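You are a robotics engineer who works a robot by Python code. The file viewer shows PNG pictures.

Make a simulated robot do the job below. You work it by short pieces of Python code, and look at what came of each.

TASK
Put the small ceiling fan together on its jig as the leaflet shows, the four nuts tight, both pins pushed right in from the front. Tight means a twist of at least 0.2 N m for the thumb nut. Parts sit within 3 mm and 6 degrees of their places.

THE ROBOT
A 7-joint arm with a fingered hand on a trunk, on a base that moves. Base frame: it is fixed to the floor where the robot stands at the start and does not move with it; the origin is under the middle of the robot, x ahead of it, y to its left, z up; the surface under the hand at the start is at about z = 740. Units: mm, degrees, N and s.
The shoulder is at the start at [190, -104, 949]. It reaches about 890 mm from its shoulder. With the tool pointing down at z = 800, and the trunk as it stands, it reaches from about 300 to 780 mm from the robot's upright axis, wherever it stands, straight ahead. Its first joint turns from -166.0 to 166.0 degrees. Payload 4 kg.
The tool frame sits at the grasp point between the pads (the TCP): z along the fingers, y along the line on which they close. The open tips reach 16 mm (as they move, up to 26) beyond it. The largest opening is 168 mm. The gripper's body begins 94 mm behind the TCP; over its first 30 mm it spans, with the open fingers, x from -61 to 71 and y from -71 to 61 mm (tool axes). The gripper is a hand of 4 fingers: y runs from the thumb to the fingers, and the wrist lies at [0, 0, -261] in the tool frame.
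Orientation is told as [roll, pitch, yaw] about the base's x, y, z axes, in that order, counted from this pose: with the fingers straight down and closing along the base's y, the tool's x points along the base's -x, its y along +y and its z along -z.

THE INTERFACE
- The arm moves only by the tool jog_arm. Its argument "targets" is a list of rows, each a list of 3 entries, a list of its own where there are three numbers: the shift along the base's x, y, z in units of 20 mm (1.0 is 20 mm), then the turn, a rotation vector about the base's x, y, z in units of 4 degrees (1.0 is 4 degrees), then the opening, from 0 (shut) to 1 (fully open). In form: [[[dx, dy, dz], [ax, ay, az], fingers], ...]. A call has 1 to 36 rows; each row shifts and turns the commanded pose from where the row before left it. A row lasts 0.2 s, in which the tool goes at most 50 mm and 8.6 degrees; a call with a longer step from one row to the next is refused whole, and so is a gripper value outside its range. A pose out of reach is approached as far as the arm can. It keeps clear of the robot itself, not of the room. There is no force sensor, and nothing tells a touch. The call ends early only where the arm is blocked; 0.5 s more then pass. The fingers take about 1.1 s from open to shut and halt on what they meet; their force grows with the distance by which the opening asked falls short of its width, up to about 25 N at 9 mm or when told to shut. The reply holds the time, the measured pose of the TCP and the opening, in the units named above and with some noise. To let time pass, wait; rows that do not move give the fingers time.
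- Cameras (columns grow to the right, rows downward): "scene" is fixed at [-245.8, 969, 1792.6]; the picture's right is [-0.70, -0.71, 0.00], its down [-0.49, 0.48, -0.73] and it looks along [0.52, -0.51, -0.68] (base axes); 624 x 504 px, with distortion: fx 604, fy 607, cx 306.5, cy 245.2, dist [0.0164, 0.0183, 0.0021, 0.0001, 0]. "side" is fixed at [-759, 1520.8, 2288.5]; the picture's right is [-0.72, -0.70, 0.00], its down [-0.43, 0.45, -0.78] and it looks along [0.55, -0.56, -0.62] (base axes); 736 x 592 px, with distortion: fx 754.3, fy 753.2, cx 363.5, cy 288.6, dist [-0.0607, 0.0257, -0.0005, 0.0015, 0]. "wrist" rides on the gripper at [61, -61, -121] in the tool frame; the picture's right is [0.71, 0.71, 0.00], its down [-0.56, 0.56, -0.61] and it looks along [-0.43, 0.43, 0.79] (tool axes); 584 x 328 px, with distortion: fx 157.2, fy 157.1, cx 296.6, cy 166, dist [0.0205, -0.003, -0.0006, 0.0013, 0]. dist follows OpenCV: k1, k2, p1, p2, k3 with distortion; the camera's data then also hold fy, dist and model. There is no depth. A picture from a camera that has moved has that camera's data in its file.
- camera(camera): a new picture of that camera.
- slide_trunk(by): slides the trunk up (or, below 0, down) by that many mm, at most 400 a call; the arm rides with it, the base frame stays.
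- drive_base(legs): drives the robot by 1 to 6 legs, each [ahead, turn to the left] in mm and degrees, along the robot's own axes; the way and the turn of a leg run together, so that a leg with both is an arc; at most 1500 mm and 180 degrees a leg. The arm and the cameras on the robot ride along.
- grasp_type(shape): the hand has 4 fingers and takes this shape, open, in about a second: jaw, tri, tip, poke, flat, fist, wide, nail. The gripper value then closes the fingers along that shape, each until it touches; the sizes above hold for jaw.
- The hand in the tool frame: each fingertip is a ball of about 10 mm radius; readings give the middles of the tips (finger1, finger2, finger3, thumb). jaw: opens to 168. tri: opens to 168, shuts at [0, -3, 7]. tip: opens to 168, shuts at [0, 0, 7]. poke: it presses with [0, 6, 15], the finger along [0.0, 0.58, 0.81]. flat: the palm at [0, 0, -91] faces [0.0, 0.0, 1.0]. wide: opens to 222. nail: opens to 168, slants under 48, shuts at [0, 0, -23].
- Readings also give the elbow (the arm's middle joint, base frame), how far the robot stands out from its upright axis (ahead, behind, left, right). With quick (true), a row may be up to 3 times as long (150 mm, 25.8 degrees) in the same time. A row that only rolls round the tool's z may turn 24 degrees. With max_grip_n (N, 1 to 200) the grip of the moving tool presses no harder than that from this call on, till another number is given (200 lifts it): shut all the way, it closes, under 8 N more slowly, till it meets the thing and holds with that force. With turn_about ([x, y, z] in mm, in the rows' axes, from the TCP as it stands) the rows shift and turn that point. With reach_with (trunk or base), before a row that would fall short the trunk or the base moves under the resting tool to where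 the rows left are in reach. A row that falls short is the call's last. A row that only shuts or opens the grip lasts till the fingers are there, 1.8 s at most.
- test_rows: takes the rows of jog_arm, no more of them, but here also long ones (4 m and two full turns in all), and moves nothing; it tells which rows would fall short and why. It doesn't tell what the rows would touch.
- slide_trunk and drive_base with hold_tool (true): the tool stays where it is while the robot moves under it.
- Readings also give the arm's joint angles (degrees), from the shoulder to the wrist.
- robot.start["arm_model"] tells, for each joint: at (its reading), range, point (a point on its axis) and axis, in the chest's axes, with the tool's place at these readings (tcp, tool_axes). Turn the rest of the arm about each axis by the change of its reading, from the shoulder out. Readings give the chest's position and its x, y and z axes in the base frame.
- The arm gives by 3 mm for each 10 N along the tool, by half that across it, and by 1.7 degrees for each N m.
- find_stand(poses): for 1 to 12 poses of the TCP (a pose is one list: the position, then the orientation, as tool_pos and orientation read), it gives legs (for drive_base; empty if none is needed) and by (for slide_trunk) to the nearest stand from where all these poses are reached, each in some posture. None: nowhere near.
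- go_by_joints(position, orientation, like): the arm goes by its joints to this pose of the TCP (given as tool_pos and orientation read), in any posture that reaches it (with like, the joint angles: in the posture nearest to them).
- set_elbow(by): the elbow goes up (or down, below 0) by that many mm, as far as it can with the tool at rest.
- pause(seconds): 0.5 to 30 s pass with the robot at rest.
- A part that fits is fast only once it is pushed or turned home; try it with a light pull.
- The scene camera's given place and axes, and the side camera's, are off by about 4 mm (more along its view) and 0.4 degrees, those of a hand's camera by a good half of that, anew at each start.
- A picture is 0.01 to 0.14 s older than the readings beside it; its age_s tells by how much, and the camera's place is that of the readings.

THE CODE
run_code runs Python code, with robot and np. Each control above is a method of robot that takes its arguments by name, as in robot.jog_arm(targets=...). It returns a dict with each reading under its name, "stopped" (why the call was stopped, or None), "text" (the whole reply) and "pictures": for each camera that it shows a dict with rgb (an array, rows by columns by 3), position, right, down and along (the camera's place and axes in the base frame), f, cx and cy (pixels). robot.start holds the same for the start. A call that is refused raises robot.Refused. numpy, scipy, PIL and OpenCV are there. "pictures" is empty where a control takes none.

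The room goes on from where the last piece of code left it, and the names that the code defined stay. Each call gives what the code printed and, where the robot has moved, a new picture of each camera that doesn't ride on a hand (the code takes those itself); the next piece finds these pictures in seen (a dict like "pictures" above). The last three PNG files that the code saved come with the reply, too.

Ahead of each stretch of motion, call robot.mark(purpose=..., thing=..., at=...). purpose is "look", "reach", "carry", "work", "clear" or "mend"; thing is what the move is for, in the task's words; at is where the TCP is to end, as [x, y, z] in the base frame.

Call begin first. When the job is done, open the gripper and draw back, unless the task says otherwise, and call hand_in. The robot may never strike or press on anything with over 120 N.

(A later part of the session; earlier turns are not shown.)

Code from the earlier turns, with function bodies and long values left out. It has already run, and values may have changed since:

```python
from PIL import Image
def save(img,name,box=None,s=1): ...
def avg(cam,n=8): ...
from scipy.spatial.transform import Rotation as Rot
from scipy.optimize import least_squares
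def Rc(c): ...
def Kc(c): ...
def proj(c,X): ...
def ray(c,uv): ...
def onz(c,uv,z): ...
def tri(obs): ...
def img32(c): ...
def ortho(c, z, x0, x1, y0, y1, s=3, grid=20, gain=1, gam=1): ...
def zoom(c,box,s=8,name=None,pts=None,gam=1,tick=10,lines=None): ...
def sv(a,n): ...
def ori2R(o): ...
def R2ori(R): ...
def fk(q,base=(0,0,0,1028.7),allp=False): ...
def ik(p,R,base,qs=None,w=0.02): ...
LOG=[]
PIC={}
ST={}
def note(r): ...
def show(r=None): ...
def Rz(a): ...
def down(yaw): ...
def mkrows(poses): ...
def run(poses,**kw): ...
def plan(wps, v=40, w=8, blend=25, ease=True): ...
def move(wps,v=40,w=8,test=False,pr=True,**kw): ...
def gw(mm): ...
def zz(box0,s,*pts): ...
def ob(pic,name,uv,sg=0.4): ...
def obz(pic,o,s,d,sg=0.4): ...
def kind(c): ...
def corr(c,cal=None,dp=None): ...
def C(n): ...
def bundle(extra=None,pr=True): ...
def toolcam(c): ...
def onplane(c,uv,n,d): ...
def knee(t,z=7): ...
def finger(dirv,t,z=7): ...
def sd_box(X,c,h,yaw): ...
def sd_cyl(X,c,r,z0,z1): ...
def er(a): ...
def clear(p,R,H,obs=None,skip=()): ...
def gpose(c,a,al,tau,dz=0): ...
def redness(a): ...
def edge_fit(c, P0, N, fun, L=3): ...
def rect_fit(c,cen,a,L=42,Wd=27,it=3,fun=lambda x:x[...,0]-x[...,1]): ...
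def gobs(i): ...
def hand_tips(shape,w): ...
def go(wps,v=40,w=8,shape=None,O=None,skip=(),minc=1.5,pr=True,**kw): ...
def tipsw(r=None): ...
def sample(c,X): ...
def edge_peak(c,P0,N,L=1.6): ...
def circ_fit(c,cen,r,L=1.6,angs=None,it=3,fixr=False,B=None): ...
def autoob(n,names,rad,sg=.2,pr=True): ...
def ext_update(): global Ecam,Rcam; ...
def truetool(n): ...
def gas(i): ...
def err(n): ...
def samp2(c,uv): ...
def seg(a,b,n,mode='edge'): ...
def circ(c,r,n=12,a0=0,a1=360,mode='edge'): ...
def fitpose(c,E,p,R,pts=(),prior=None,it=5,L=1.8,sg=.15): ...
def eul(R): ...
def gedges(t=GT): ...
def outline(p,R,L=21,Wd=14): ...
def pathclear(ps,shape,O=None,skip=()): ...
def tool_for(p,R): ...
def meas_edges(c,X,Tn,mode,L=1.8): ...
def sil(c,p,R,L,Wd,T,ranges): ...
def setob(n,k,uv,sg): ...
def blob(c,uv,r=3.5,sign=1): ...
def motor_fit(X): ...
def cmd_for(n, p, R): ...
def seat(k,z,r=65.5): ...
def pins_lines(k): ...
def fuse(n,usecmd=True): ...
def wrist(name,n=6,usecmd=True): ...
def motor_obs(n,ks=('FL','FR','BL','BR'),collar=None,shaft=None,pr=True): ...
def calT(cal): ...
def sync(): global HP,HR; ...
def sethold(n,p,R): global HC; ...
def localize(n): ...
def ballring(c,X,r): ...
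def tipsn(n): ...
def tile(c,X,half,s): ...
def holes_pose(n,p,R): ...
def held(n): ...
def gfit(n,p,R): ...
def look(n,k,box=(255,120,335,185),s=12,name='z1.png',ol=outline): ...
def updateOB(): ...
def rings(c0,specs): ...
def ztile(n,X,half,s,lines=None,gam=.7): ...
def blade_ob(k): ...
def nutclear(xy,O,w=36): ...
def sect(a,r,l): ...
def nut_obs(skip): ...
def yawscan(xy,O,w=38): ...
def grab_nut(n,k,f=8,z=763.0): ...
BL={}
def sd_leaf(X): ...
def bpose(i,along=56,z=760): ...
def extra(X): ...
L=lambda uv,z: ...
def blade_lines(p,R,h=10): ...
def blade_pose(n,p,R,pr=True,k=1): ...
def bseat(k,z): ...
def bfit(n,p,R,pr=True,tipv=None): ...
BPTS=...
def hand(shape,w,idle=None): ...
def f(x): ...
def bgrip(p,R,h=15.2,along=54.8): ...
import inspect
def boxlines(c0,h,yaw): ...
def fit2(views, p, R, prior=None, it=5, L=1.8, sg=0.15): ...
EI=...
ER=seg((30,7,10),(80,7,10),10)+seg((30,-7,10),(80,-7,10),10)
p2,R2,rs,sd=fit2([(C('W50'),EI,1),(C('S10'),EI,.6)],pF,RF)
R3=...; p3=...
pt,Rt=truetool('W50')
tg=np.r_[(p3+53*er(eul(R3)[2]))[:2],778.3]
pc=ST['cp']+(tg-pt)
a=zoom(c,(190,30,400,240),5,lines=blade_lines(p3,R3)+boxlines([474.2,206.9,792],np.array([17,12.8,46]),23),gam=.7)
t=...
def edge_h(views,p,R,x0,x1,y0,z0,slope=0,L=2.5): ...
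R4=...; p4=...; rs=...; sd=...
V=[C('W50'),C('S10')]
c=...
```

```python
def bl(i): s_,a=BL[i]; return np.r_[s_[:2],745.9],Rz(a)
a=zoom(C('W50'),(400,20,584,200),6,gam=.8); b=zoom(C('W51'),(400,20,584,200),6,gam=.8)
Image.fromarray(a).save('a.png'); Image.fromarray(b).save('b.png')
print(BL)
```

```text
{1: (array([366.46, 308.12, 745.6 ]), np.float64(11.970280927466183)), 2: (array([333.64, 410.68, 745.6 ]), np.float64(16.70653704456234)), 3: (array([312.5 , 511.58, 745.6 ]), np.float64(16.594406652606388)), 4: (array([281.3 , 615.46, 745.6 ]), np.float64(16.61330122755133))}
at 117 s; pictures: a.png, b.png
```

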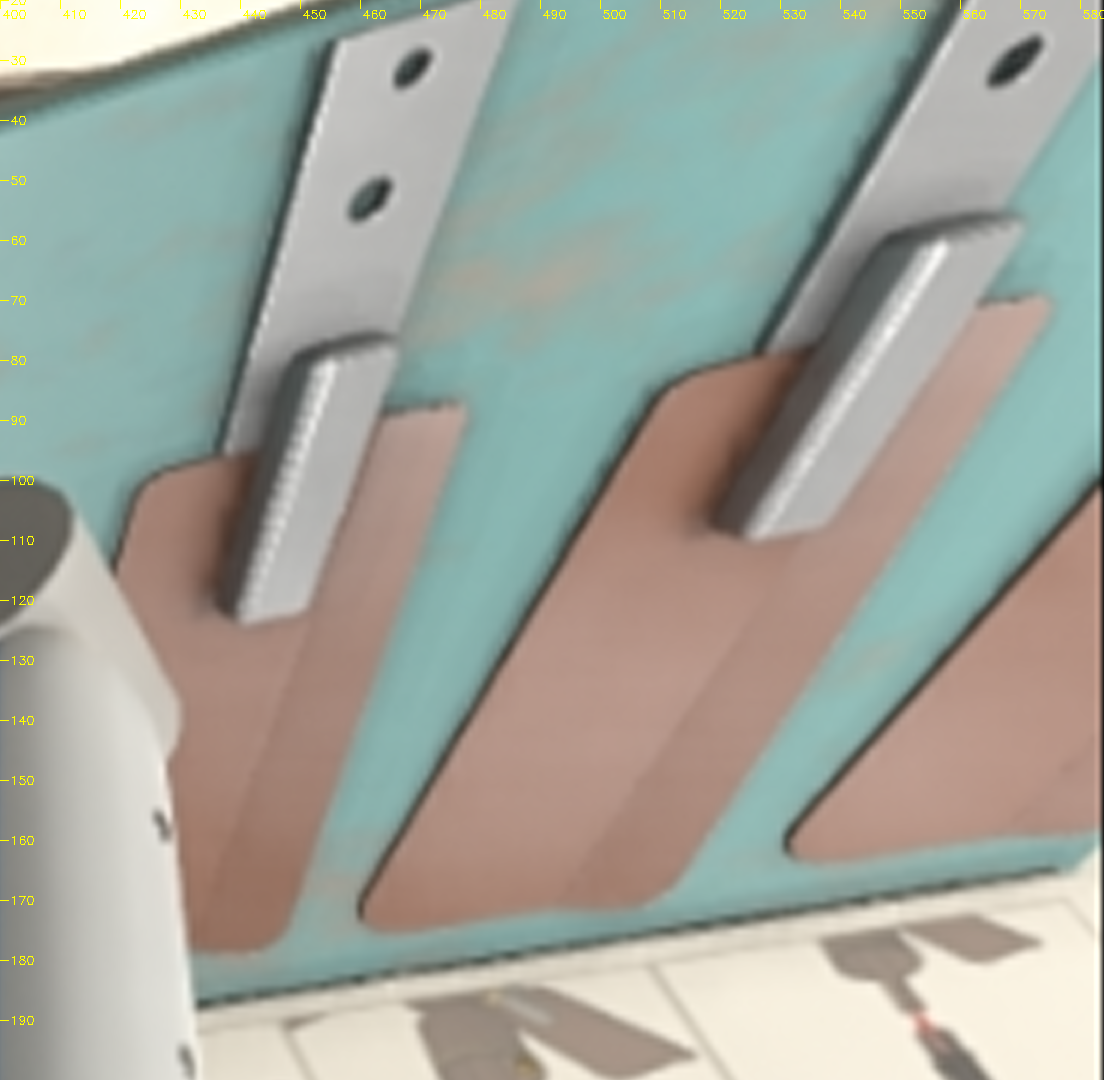

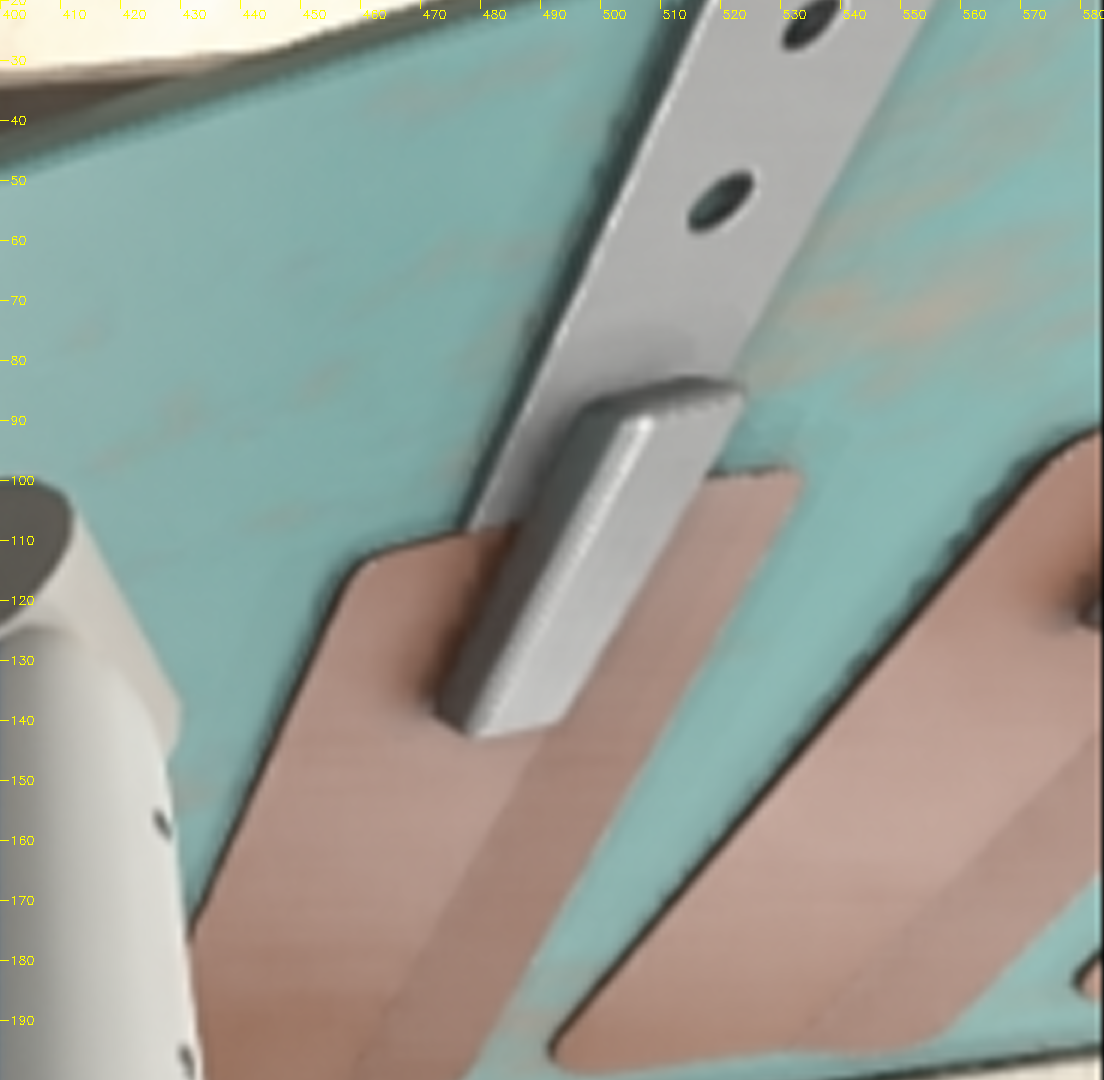

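```python
pb,Rb=bl(2)
def loc(n,uv,h,p=pb,R=Rb): return (R.T@(onz(C(n),uv,745.9+h)-p))[:2].round(1)
print('holes',loc('W51',(520,53.7),0),loc('W50',(461.6,53),0),loc('W50',(468.6,31),0))
for n,uv in [('W51',(472,138.7)),('W51',(497.3,87.5)),('W51',(516,82.7)),('W50',(436,120.5)),('W51',(478,108)),('W51',(457,120)),('W51',(441,155)),('W51',(490,142)),('W51',(470,177))]: print('base',n,uv,loc(n,uv,0))
for n,uv in [('W51',(478.5,142.7)),('W51',(493.5,139.7)),('W51',(507,90)),('W51',(524,86)),('W50',(440,123.7)),('W50',(451,121.3))]: print('top',n,uv,[loc(n,uv,h) for h in(8,10,12)])
for n,uv in [('W51',(528,112)),('W51',(513.3,137)),('W51',(495,170)),('W50',(474,99)),('W50',(463.5,127))]: print('flap',n,uv,[loc(n,uv,h) for h in(0,2,4,6)])
V=[C('W51'),C('S10')]
print('iron left',edge_h(V,pb,Rb,-5,18,13.75,0),'iron right',edge_h(V,pb,Rb,-5,18,-13.75,0))
print('sheet left',edge_h(V,pb,Rb,50,75,29,3,.06),edge_h(V,pb,Rb,120,160,33,4,.06))
print('sheet right',edge_h(V,pb,Rb,55,90,-29,0,-.06))
print('rib left',edge_h(V,pb,Rb,50,80,7,10))
```

```text
holes [1.  0.7] [ 0. -1.] [-20.1  -0.9]
base W51 (472, 138.7) [85.2 -5.6]
base W51 (497.3, 87.5) [27.3 -4.7]
base W51 (516, 82.7) [27.2 10.1]
base W50 (436, 120.5) [82.9 -7. ]
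base W51 (478, 108) [ 45.1 -14.1]
base W51 (457, 120) [ 54.  -30.4]
base W51 (441, 155) [101.8 -33.9]
base W51 (490, 142) [96.1 16.7]
base W51 (470, 177) [155.5  16. ]
top W51 (478.5, 142.7) [array([86.4, -4.7]), array([84.6, -6.9]), array([82.7, -9.1])]
top W51 (493.5, 139.7) [array([86.4,  9.7]), array([84.5,  7.3]), array([82.7,  4.9])]
top W51 (507, 90) [array([28.2, -3.4]), array([27.1, -5.6]), array([26. , -7.8])]
top W51 (524, 86) [array([28.4,  9.6]), array([27.3,  7.2]), array([26.2,  4.8])]
top W50 (440, 123.7) [array([84.8, -6.3]), array([83.4, -7.9]), array([82.1, -9.5])]
top W50 (451, 121.3) [array([85. ,  7.6]), array([83.6,  5.9]), array([82.3,  4.2])]
flap W51 (528, 112) [array([64.3, 37.9]), array([62.8, 35.3]), array([61.4, 32.7]), array([59.9, 30.1])]
flap W51 (513.3, 137) [array([95.5, 39.4]), array([93.7, 36.8]), array([91.9, 34.2]), array([90.1, 31.6])]
flap W51 (495, 170) [array([149.4,  43.3]), array([147. ,  40.6]), array([144.5,  38. ]), array([142. ,  35.4])]
flap W50 (474, 99) [array([63. , 33.8]), array([61.8, 31.9]), array([60.7, 30. ]), array([59.6, 28.1])]
flap W50 (463.5, 127) [array([105.8,  35.4]), array([104.3,  33.5]), array([102.8,  31.6]), array([101.3,  29.7])]
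iron left (np.float64(14.31), np.float64(0.28), np.float64(0.14)) iron right (np.float64(-13.55), np.float64(-0.12), np.float64(0.12))
sheet left (np.float64(32.3), np.float64(3.51), np.float64(0.23)) (np.float64(35.93), np.float64(3.67), np.float64(0.23))
sheet right (np.float64(-30.09), np.float64(-0.61), np.float64(0.07))
rib left (np.float64(7.9), np.float64(9.86), np.float64(0.14))
at 117 s; pictures: none, as the robot has not moved
```

```python
pt,Rt=truetool('W51')
for z in (800,790,778):
    p=np.r_[pt[:2],z]
    print(z,[clear(p,ST['cR'],hand('jaw',w))[0] for w in (70,100,130,168)],[clear(p,ST['cR'],hand(s_,w))[0] for s_,w in (('tip',168),('tip',70),('tipc',60))])
p5,R5,rs,sd=fit2([(C('W51'),seg((-24,13.75,0),(38,13.75,0),12)+seg((-24,-13.75,0),(-8,-13.75,0),6)+seg((-27.63,-11,0),(-27.63,11,0),8)+ER+circ((-20,0,0),3.08,12),1)],p3,R3,prior=lambda pp,RR:np.array([(eul(RR)[1]-5.7)/.05,(eul(RR)[0]-1)/.5,(pp[2]-766)/.1])); print(p5,eul(R5),rs,err('W51'))
print('tcp in blade frame',Rz(eul(R5)[2]).T@(pt-p5))
```

```text
800 [(np.float64(5.0), 'shackle'), (np.float64(5.6), 'shackle'), (np.float64(12.1), 'shackle'), (np.float64(14.9), 'shackle')] [(np.float64(27.3), 'shackle'), (np.float64(25.5), 'shackle'), (np.float64(17.2), 'shackle')]
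790 [(np.float64(5.0), 'shackle'), (np.float64(4.0), 'shackle'), (np.float64(10.4), 'shackle'), (np.float64(10.4), 'shackle')] [(np.float64(21.3), 'shackle'), (np.float64(21.3), 'shackle'), (np.float64(12.4), 'shackle')]
778 [(np.float64(5.0), 'shackle'), (np.float64(3.8), 'shackle'), (np.float64(9.8), 'shackle'), (np.float64(6.8), 'shackle')] [(np.float64(14.1), 'shackle'), (np.float64(14.1), 'shackle'), (np.float64(7.9), 'shackle')]
[375.53 176.72 766.04] [ 0.94  5.71 47.56] 0.5237359404061288 [ 0.3  -0.44 -0.46]
tcp in blade frame [54.15 -0.26 33.5 ]
at 117 s; pictures: none, as the robot has not moved
```

```python
note(robot.grasp_type(shape='tip')); ST['g']=1.0
pc=ST['cp']+np.r_[0,0,777.7-pt[2]]+0.5*er(47.6)
go([(ST['cp']+[0,0,-3],down(-43),gw(110)),(ST['cp']+[0,0,-7],down(-42.5),gw(70)),(pc,None,None)],v=[1.5,2,6],shape='tip')
show(); wrist('W52'); c=C('W52')
pL=np.r_[p5[:2],762.7]; RL=Rz(47.6)
a=zoom(c,(190,50,400,240),5,lines=blade_lines(pL,RL),gam=.7); Image.fromarray(a).save('a.png')
```

```text
clearance (np.float64(12.4), 'shackle', 20)
t 119.9 pos [411.8, 215.6, 777.9] ori [-0.2, -0.1, -42.5] w 64.3 stop None
   q [18.6, -89.7, 16.6, 133.0, 0.1, 30.6, 23.5] tips [[119.8, 0.4, -8.3], [0.0, 38.8, 5.5], [-120.3, 0.3, -8.4], [-0.1, -38.1, 5.6]] trunk [-513.0, 77.0]
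   cmd [412.3  217.32 778.16] [  0.    0.  -42.5] meas-cmd [-0.5  -1.72 -0.26]
t 119.9 pos [411.8, 215.6, 777.9] ori [-0.2, -0.1, -42.5] w 64.3 stop None
   q [18.6, -89.7, 16.6, 133.0, 0.1, 30.6, 23.5] tips [[119.8, 0.4, -8.3], [0.0, 38.8, 5.5], [-120.3, 0.3, -8.4], [-0.1, -38.1, 5.6]] trunk [-513.0, 77.0]
   cmd [412.3  217.32 778.16] [  0.    0.  -42.5] meas-cmd [-0.5  -1.72 -0.26]
at 120 s; pictures: scene, side, a.png
```

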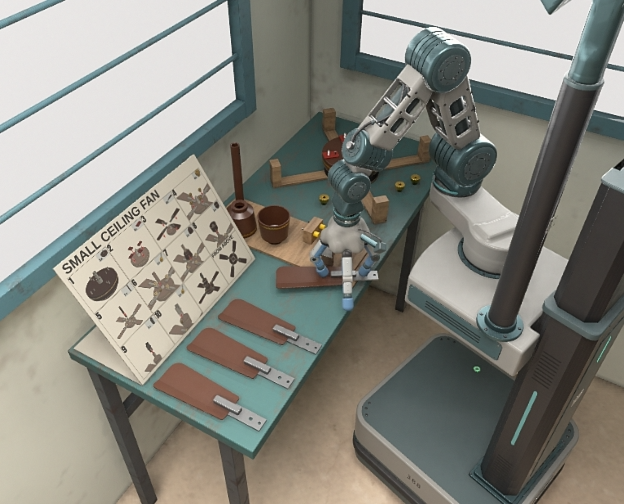

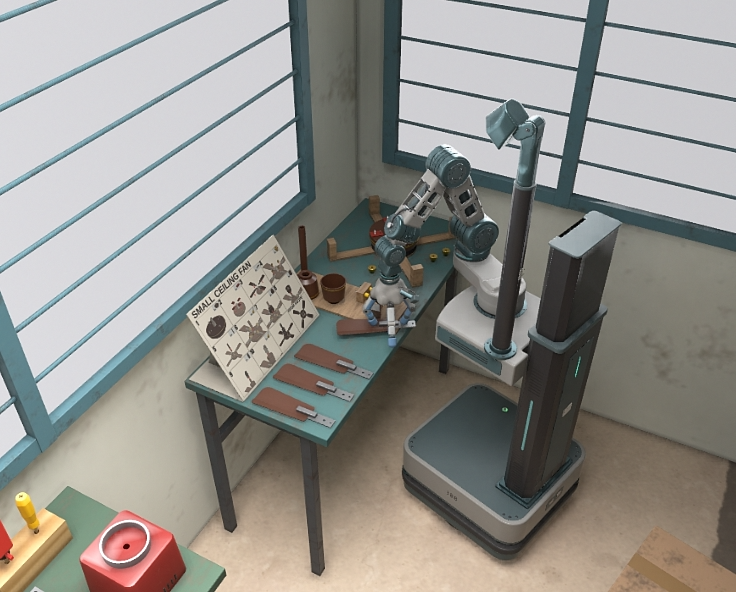

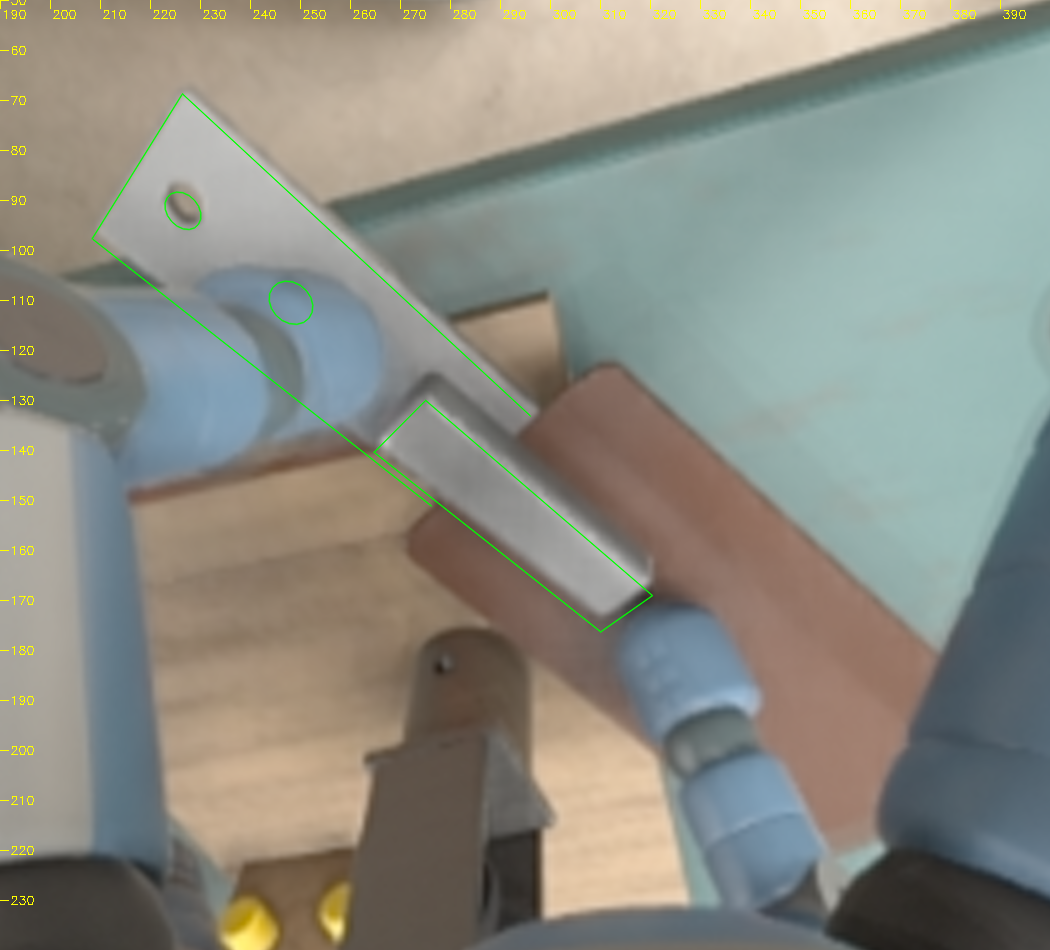

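```python
print([(l['shape'],l['grip_width'],l['fingertips'][1],l['fingertips'][3]) for l in LOG if l['shape']=='tip'][:24])
EH=seg((-24,13.75,0),(38,13.75,0),14)+seg((-25,-13.75,0),(-14,-13.75,0),5)+seg((-27.63,-11,0),(-27.63,11,0),8)+seg((30,-7,10),(80,-7,10),10)+circ((-20,0,0),3.08,12)+seg((50,-29.8,-.5),(80,-31.6,-.5),6)+seg((50,32.3,3.5),(120,35.9,3.6),8)
c=C('W52'); p6,R6,rs,sd=fit2([(c,EH,1)],p5+[0,0,-1],R5@Rot.from_euler('y',-2,degrees=True).as_matrix(),L=2.5); print(p6,eul(R6),rs,sd)
pt,Rt=truetool('W52'); print(pt,'tcp in blade',R6.T@(pt-p6),'tips',(tipsn('W52')-p6)@R6)
a=zoom(c,(190,50,400,240),5,lines=blade_lines(p6,R6),gam=.7); Image.fromarray(a).save('a.png')
PIC['S12']=avg('scene',10)
t=[zoom(C(n),(265,240,385,310),8,gam=.8) for n in('S10','S12')]; Image.fromarray(np.vstack(t)).save('b.png')
```

```text
[('tip', 168.0, [0.8, 94.1, 6.7], [-0.5, -93.4, 6.5]), ('tip', 83.0, [0.3, 50.5, 7.1], [-0.1, -50.6, 7.1]), ('tip', 84.4, [-0.3, 50.0, 5.7], [-0.5, -52.2, 7.0]), ('tip', 53.2, [0.1, 35.8, 6.1], [-0.4, -36.0, 7.5]), ('tip', 53.2, [0.1, 35.8, 6.1], [-0.4, -36.0, 7.5]), ('tip', 41.4, [0.2, 29.0, 6.2], [0.5, -28.5, 5.8]), ('tip', 36.0, [0.1, 24.1, 4.6], [-0.3, -25.4, 5.7]), ('tip', 34.5, [0.1, 24.1, 4.6], [-0.3, -25.4, 5.7]), ('tip', 34.5, [0.1, 24.1, 4.6], [-0.3, -25.4, 5.7]), ('tip', 34.5, [0.1, 24.1, 4.6], [-0.3, -25.4, 5.7]), ('tip', 34.5, [-0.3, 22.7, 5.0], [-0.3, -25.4, 5.7]), ('tip', 34.5, [-0.3, 22.7, 5.0], [-0.3, -25.4, 5.7]), ('tip', 48.9, [0.3, 32.7, 6.1], [0.6, -32.6, 5.8]), ('tip', 49.5, [0.0, 34.2, 6.3], [0.6, -32.6, 5.8]), ('tip', 58.8, [-0.1, 38.6, 7.6], [-0.3, -37.8, 6.3]), ('tip', 58.8, [-0.1, 38.6, 7.6], [-0.3, -37.8, 6.3]), ('tip', 47.9, [0.0, 32.0, 6.8], [-0.4, -33.3, 8.0]), ('tip', 46.5, [0.2, 32.5, 7.3], [0.1, -33.2, 7.0]), ('tip', 46.5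, [0.2, 32.5, 7.3], [0.1, -33.2, 7.0]), ('tip', 46.5, [0.2, 32.5, 7.3], [0.1, -33.2, 7.0]), ('tip', 46.6, [0.2, 32.5, 7.3], [0.1, -33.2, 7.0]), ('tip', 46.6, [0.2, 32.5, 7.3], [0.1, -33.2, 7.0]), ('tip', 56.3, [0.6, 38.3, 7.3], [0.0, -37.3, 6.2]), ('tip', 56.5, [0.6, 38.3, 7.3], [0.0, -37.3, 6.2])]
[374.47 177.21 762.06] [-1.1   2.21 47.12] 0.3839805203757915 [0.13 0.27 0.57 0.31 0.36 0.14]
[412.36 216.6  777.77] tcp in blade [54.   -1.3  17.78] tips [[  53.21  118.35   28.05]
 [  92.97   -0.94   13.68]
 [  54.9  -121.71   24.22]
 [  16.13   -1.56   10.81]]
at 120 s; pictures: a.png, b.png
```

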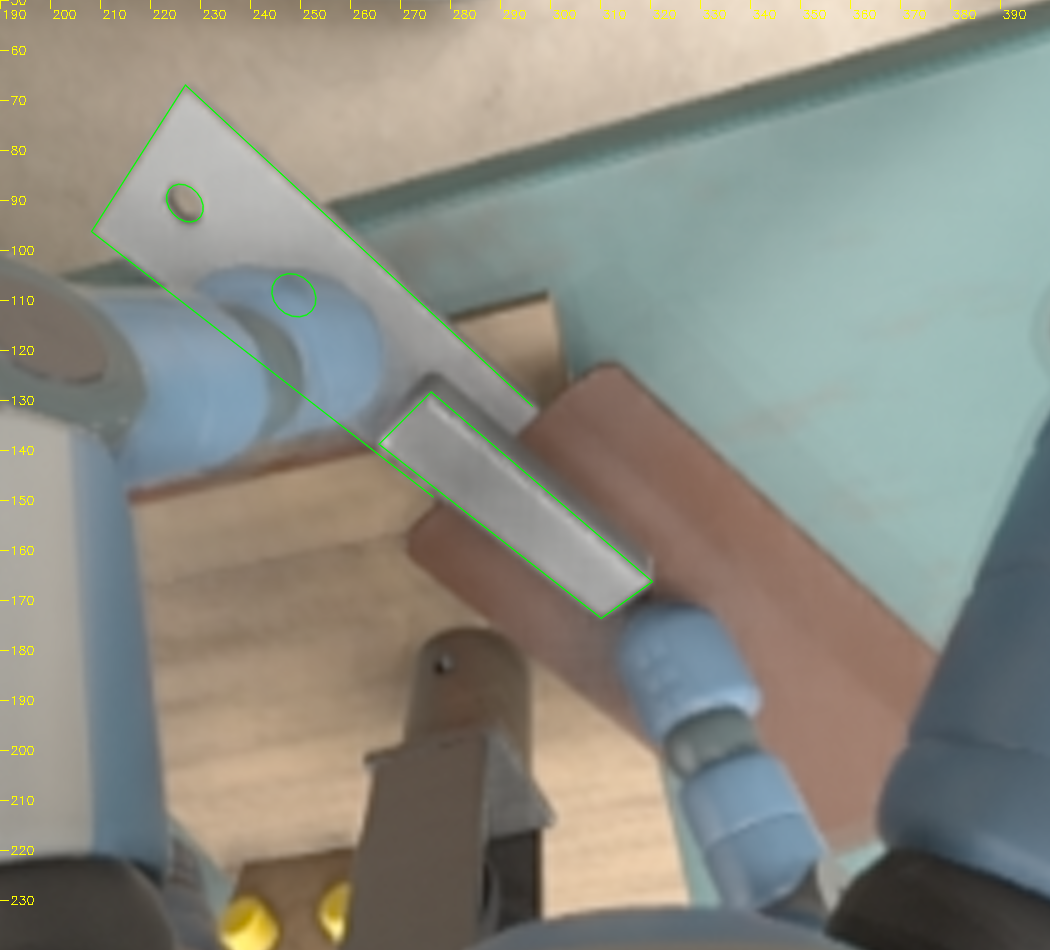

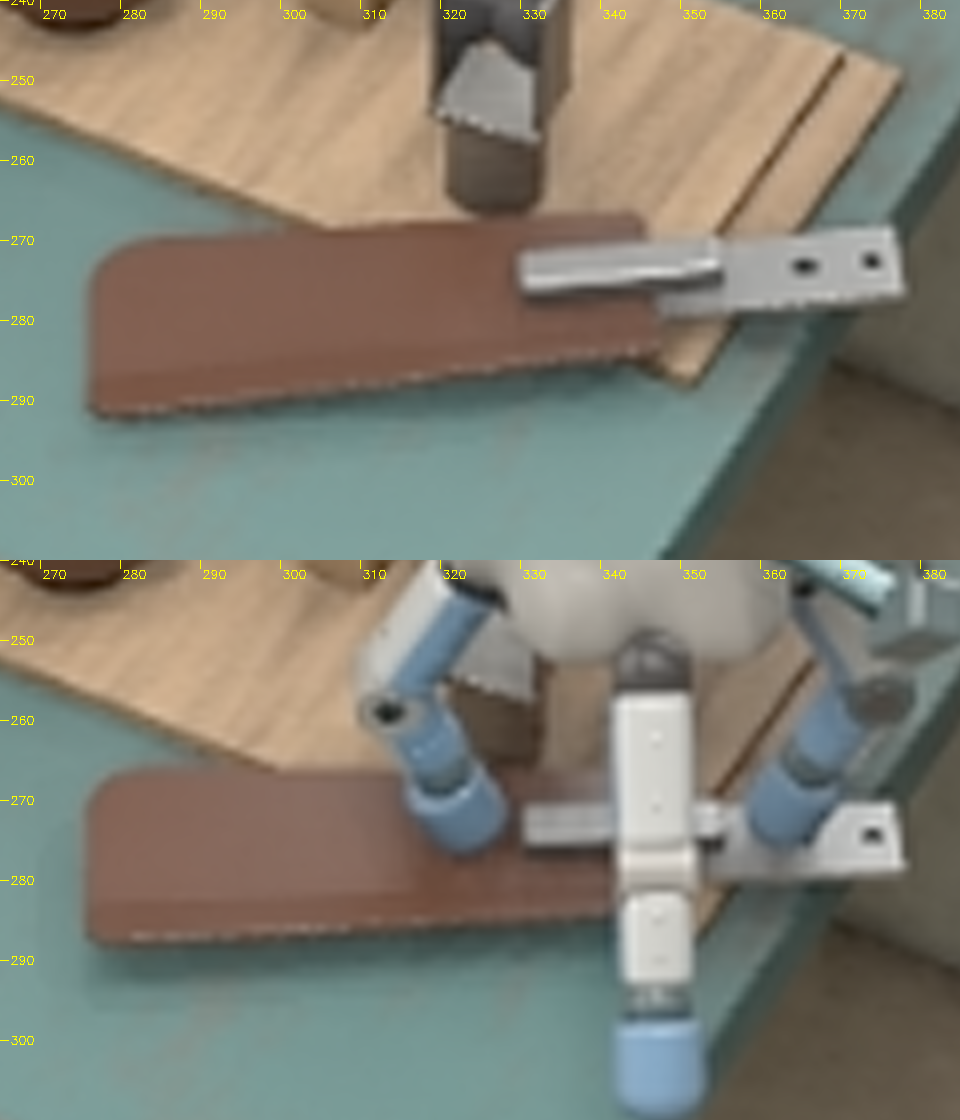

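```python
r=robot.camera(camera='wrist'); print(r['text'])
print(ST['g']*168)
t=[]
for n in('W51','W52'):
    T=tipsn(n); t.append(zoom(C(n),(210,85,360,215),6,lines=[ballring(C(n),x,10) for x in T[[1,3]]] if 'c' in inspect.signature(ballring).parameters else None,pts=T[[1,3]],gam=.7))
Image.fromarray(np.hstack(t)).save('a.png')
```

```text
taken
70.0
at 120 s; pictures: a.png
```

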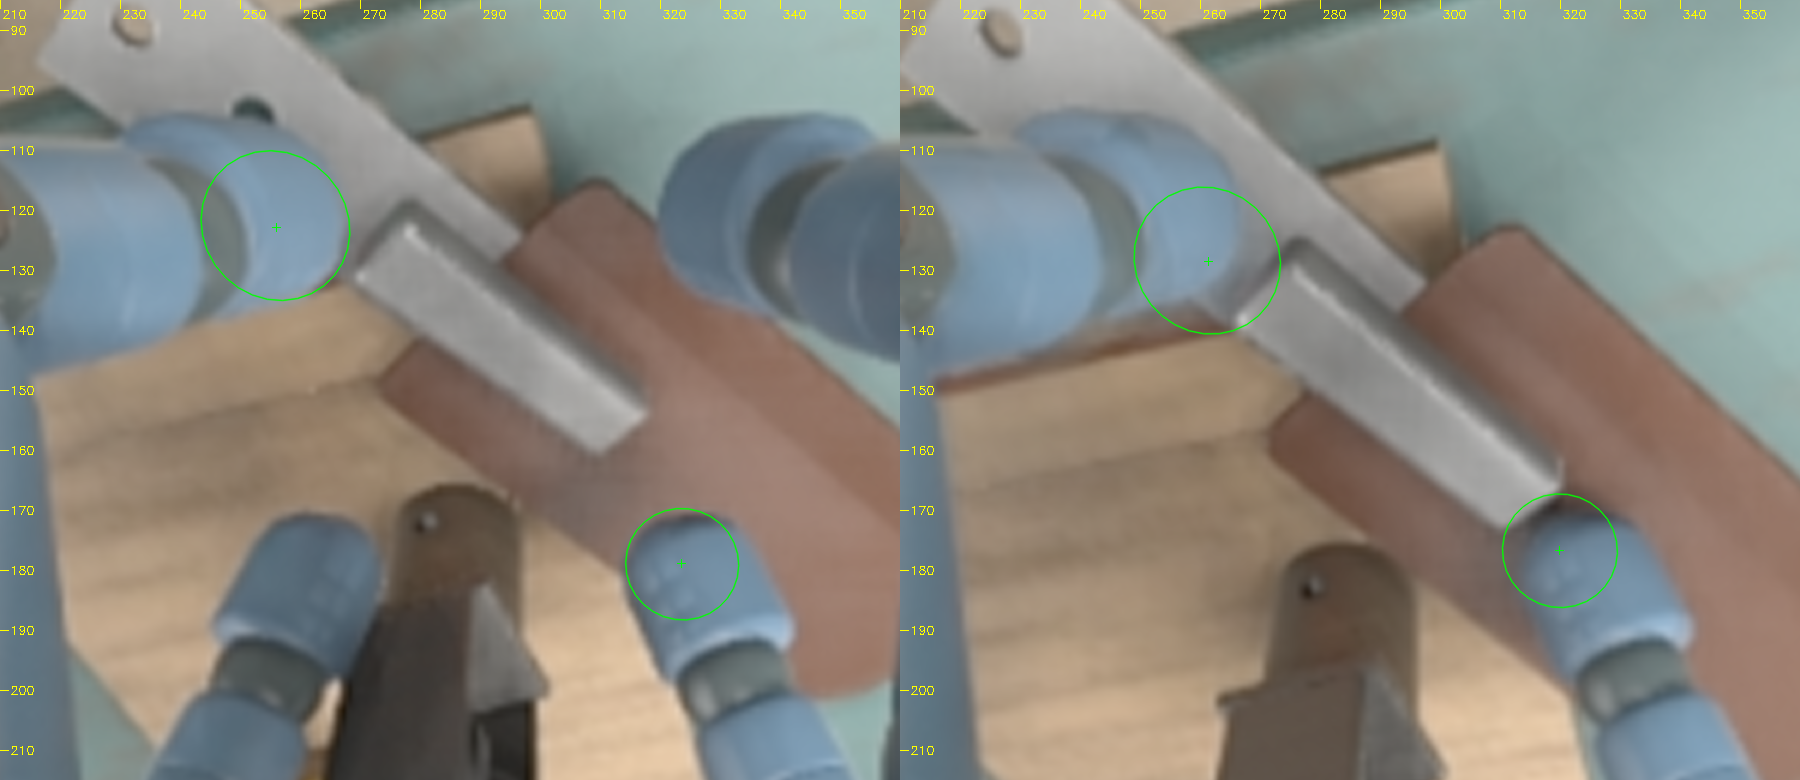

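```python
note(robot.pause(seconds=0.5)); print(ST['r']['text'])
wrist('W53'); T=tipsn('W53'); zoom(C('W53'),(210,85,360,215),6,lines=[ballring(C('W53'),x,10) for x in T[[1,3]]],gam=.7,name='a.png');
```

```text
time_s: 120.7
tool_pos: [411.7, 215.4, 777.7]
orientation: [-0.2, -0.1, -42.5]
grip_width: 73.3
shape: tip
fingertips: [[124.3, 0.5, -12.7], [0.6, 44.3, 5.5], [-123.2, -0.3, -11.7], [0.0, -46.9, 7.2]]
joint angles: [18.6, -89.6, 16.6, 133.1, 0.1, 30.6, 23.5]
elbow: [354.9, 51.3, 1266.5]
trunk travel left (down, up): [-513.0, 77.0]
robot x, y, heading: [104.8, -1.2, 0.1]
stands out: [418.0, 255.0, 315.0, 267.0]
chest position: [102.5, -0.4, 1025.9]
chest axes: [[1.0, 0.0, 0.0], [0.0, 1.0, -0.0001], [0.0, 0.0001, 1.0]]
at 121 s; pictures: scene, side, a.png
```

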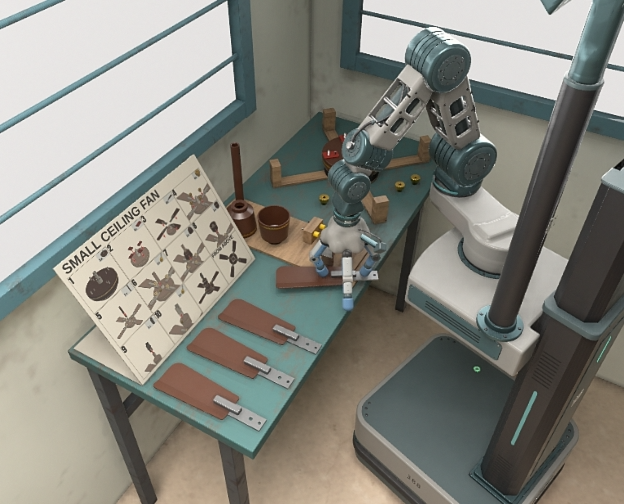

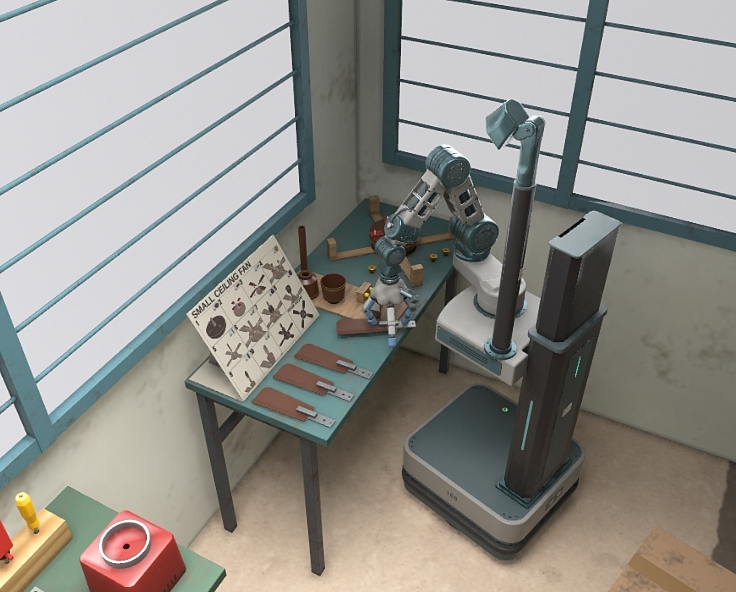

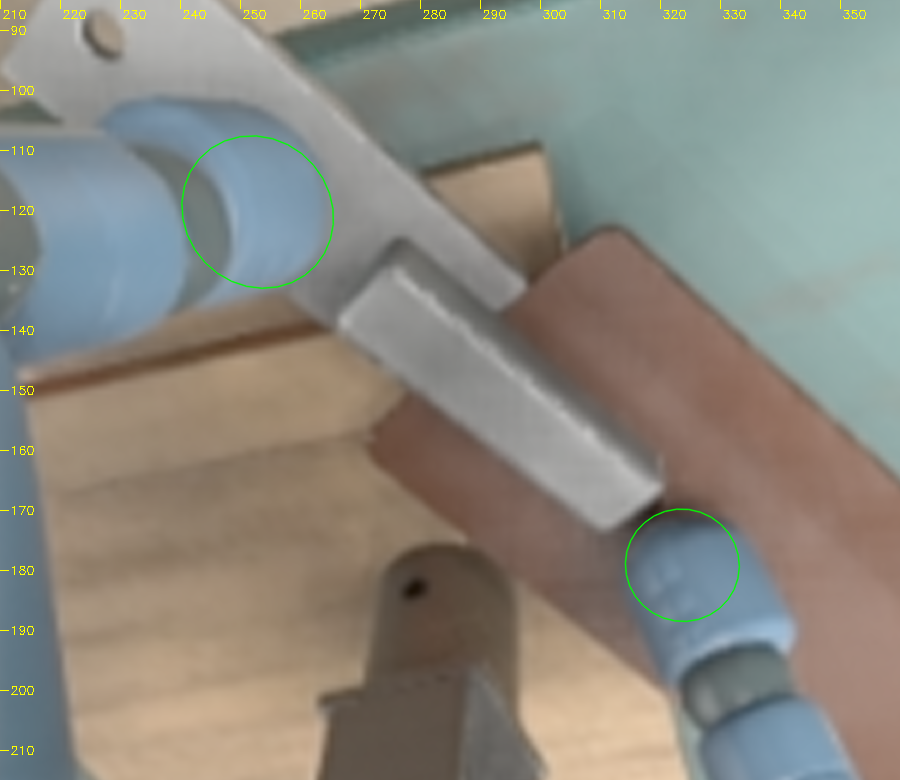

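```python
c=C('W53'); p6,R6,rs,sd=fit2([(c,EH,1)],p6,R6,L=2.5); print(p6,eul(R6),rs)
pt,Rt=truetool('W53'); d=R6.T@(pt-p6); print('tcp in blade',d)
pc=ST['cp']+[0,0,-1.6]-np.clip(d[1],-1.5,1.5)*er(137.4)
run([(pc,ST['cR'],ST['g'])]); run([(pc,ST['cR'],gw(40))],max_grip_n=6); show()
note(robot.pause(seconds=1.0)); show()
wrist('W54'); c=C('W54'); p6,R6,rs,sd=fit2([(c,EH,1)],p6,R6,L=2.5); print(p6,eul(R6),rs)
T=tipsn('W54'); print('tips in blade',(T[[1,3]]-p6)@R6)
zoom(c,(190,50,400,240),5,lines=blade_lines(p6,R6)+[ballring(c,x,10) for x in T[[1,3]]],gam=.7,name='a.png');
```

```text
[374.81 176.94 761.04] [-1.53  1.61 47.27] 0.4516876533417798
tcp in blade [53.97 -1.21 18.14]
t 122.2 pos [412.3, 217.0, 776.8] ori [-0.2, -0.1, -42.5] w 58.0 stop None
   q [18.4, -89.7, 16.7, 133.0, 0.1, 30.5, 23.8] tips [[121.8, -0.1, -10.2], [0.2, 39.1, 7.4], [-120.6, -0.6, -10.8], [0.4, -37.1, 5.6]] trunk [-513.0, 77.0]
   cmd [411.41 218.14 776.56] [  0.    0.  -42.5] meas-cmd [ 0.89 -1.14  0.24]
t 123.2 pos [412.3, 217.0, 776.7] ori [-0.2, -0.1, -42.5] w 57.7 stop None
   q [18.4, -89.7, 16.7, 133.1, 0.1, 30.5, 23.8] tips [[101.4, -0.2, 2.9], [0.3, 37.5, 6.7], [-102.0, 0.2, 3.6], [-0.1, -36.5, 5.7]] trunk [-513.0, 77.0]
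   cmd [411.41 218.14 776.56] [  0.    0.  -42.5] meas-cmd [ 0.89 -1.14  0.14]
[374.93 177.98 761.45] [-0.97  1.84 46.92] 0.413220895748549
tips in blade [[91.23  0.55 11.3 ]
 [17.24 -0.58 10.14]]
at 123 s; pictures: scene, side, a.png
```

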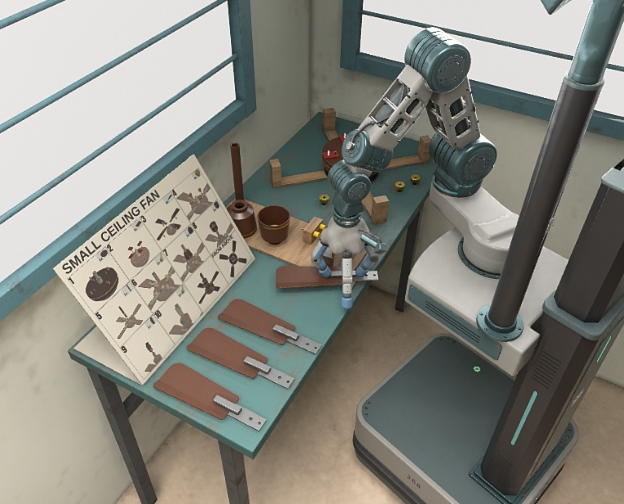

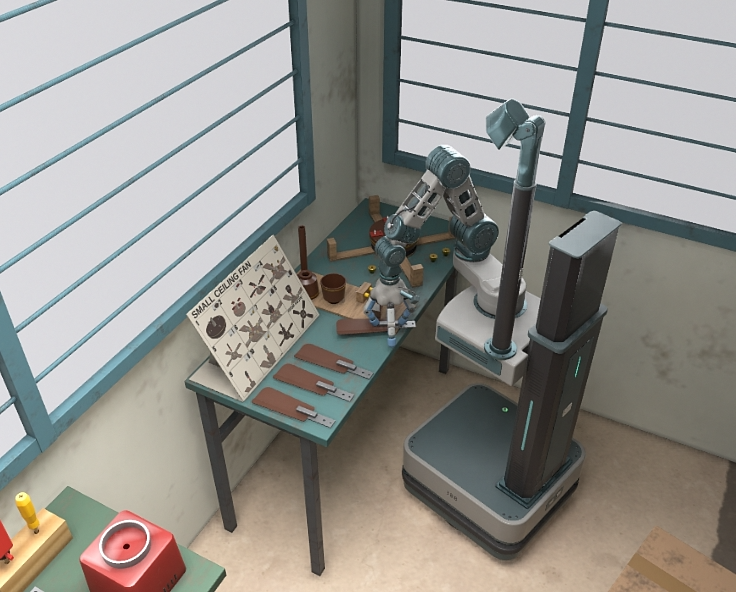

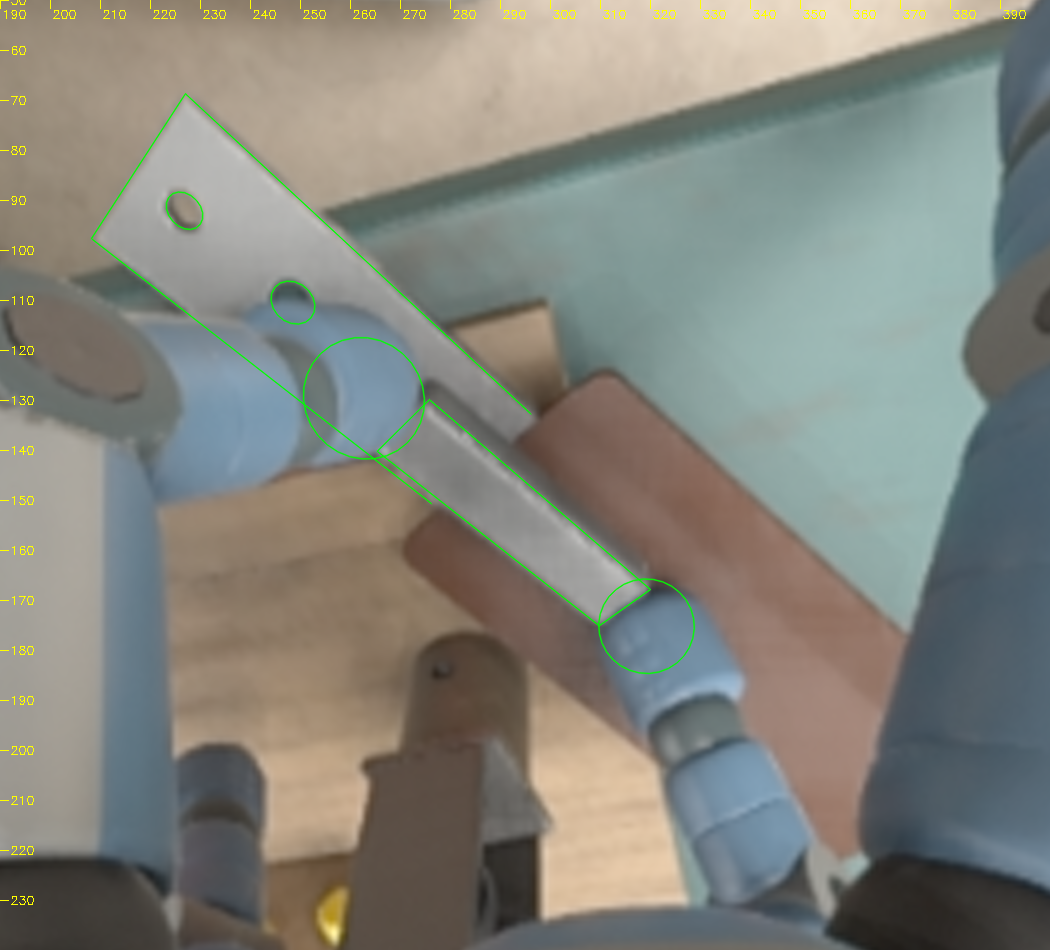

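```python
ST['held']=58
go([(ST['cp']+[0,0,12]+2*er(137.4),None,None)],v=5,pr=False); show()
wrist('W55'); PIC['S13']=avg('scene',8)
note(robot.pause(seconds=2.0)); show(); wrist('W56'); PIC['S14']=avg('scene',8)
def relfit(n,p,R,E=None):
    c=C(n); p,R,rs,sd=fit2([(c,E or EH,1)],p,R,L=2.5); pt,Rt=truetool(n); print(n,'blade in tool',Rt.T@(p-pt),eul((Rt@down(-90).T).T@R),'res %.2f'%rs); return p,R
relfit('W54',p6,R6)
p7,R7=relfit('W55',p6+[0,0,12]+2*er(137.4),R6); p7,R7=relfit('W56',p7,R7)
t=[zoom(C(n),(200,60,350,200),4,gam=.8) for n in('W54','W55','W56')]; Image.fromarray(np.hstack(t)).save('a.png')
t=[zoom(C(n),(265,240,385,310),8,gam=.8) for n in('S13','S14')]; Image.fromarray(np.vstack(t)).save('b.png')
```

```text
t 124.2 pos [410.5, 218.9, 787.1] ori [-0.1, -0.1, -42.5] w 57.2 stop None
   q [18.1, -89.9, 14.7, 132.8, 0.2, 32.7, 24.2] tips [[97.5, -0.4, 5.3], [0.3, 37.5, 6.7], [-96.9, 0.3, 4.5], [0.0, -36.6, 7.2]] trunk [-513.0, 77.0]
   cmd [409.94 219.49 788.56] [  0.    0.  -42.5] meas-cmd [ 0.56 -0.59 -1.46]
t 126.2 pos [410.5, 218.9, 787.6] ori [-0.2, -0.1, -42.5] w 57.2 stop None
   q [18.1, -89.9, 14.7, 132.8, 0.2, 32.8, 24.2] tips [[97.5, -0.4, 5.3], [0.3, 37.5, 6.7], [-96.9, 0.3, 4.5], [0.0, -36.6, 7.2]] trunk [-513.0, 77.0]
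   cmd [409.94 219.49 788.56] [  0.    0.  -42.5] meas-cmd [ 0.56 -0.59 -0.96]
W54 blade in tool [  0.5  -54.02  15.34] [-0.86  1.66 -0.58] res 0.41
W55 blade in tool [  0.41 -54.08  15.82] [-1.28  1.54 -0.59] res 0.35
W56 blade in tool [  0.59 -54.    15.38] [-1.    1.67 -0.62] res 0.35
at 126 s; pictures: scene, side, a.png, b.png
```

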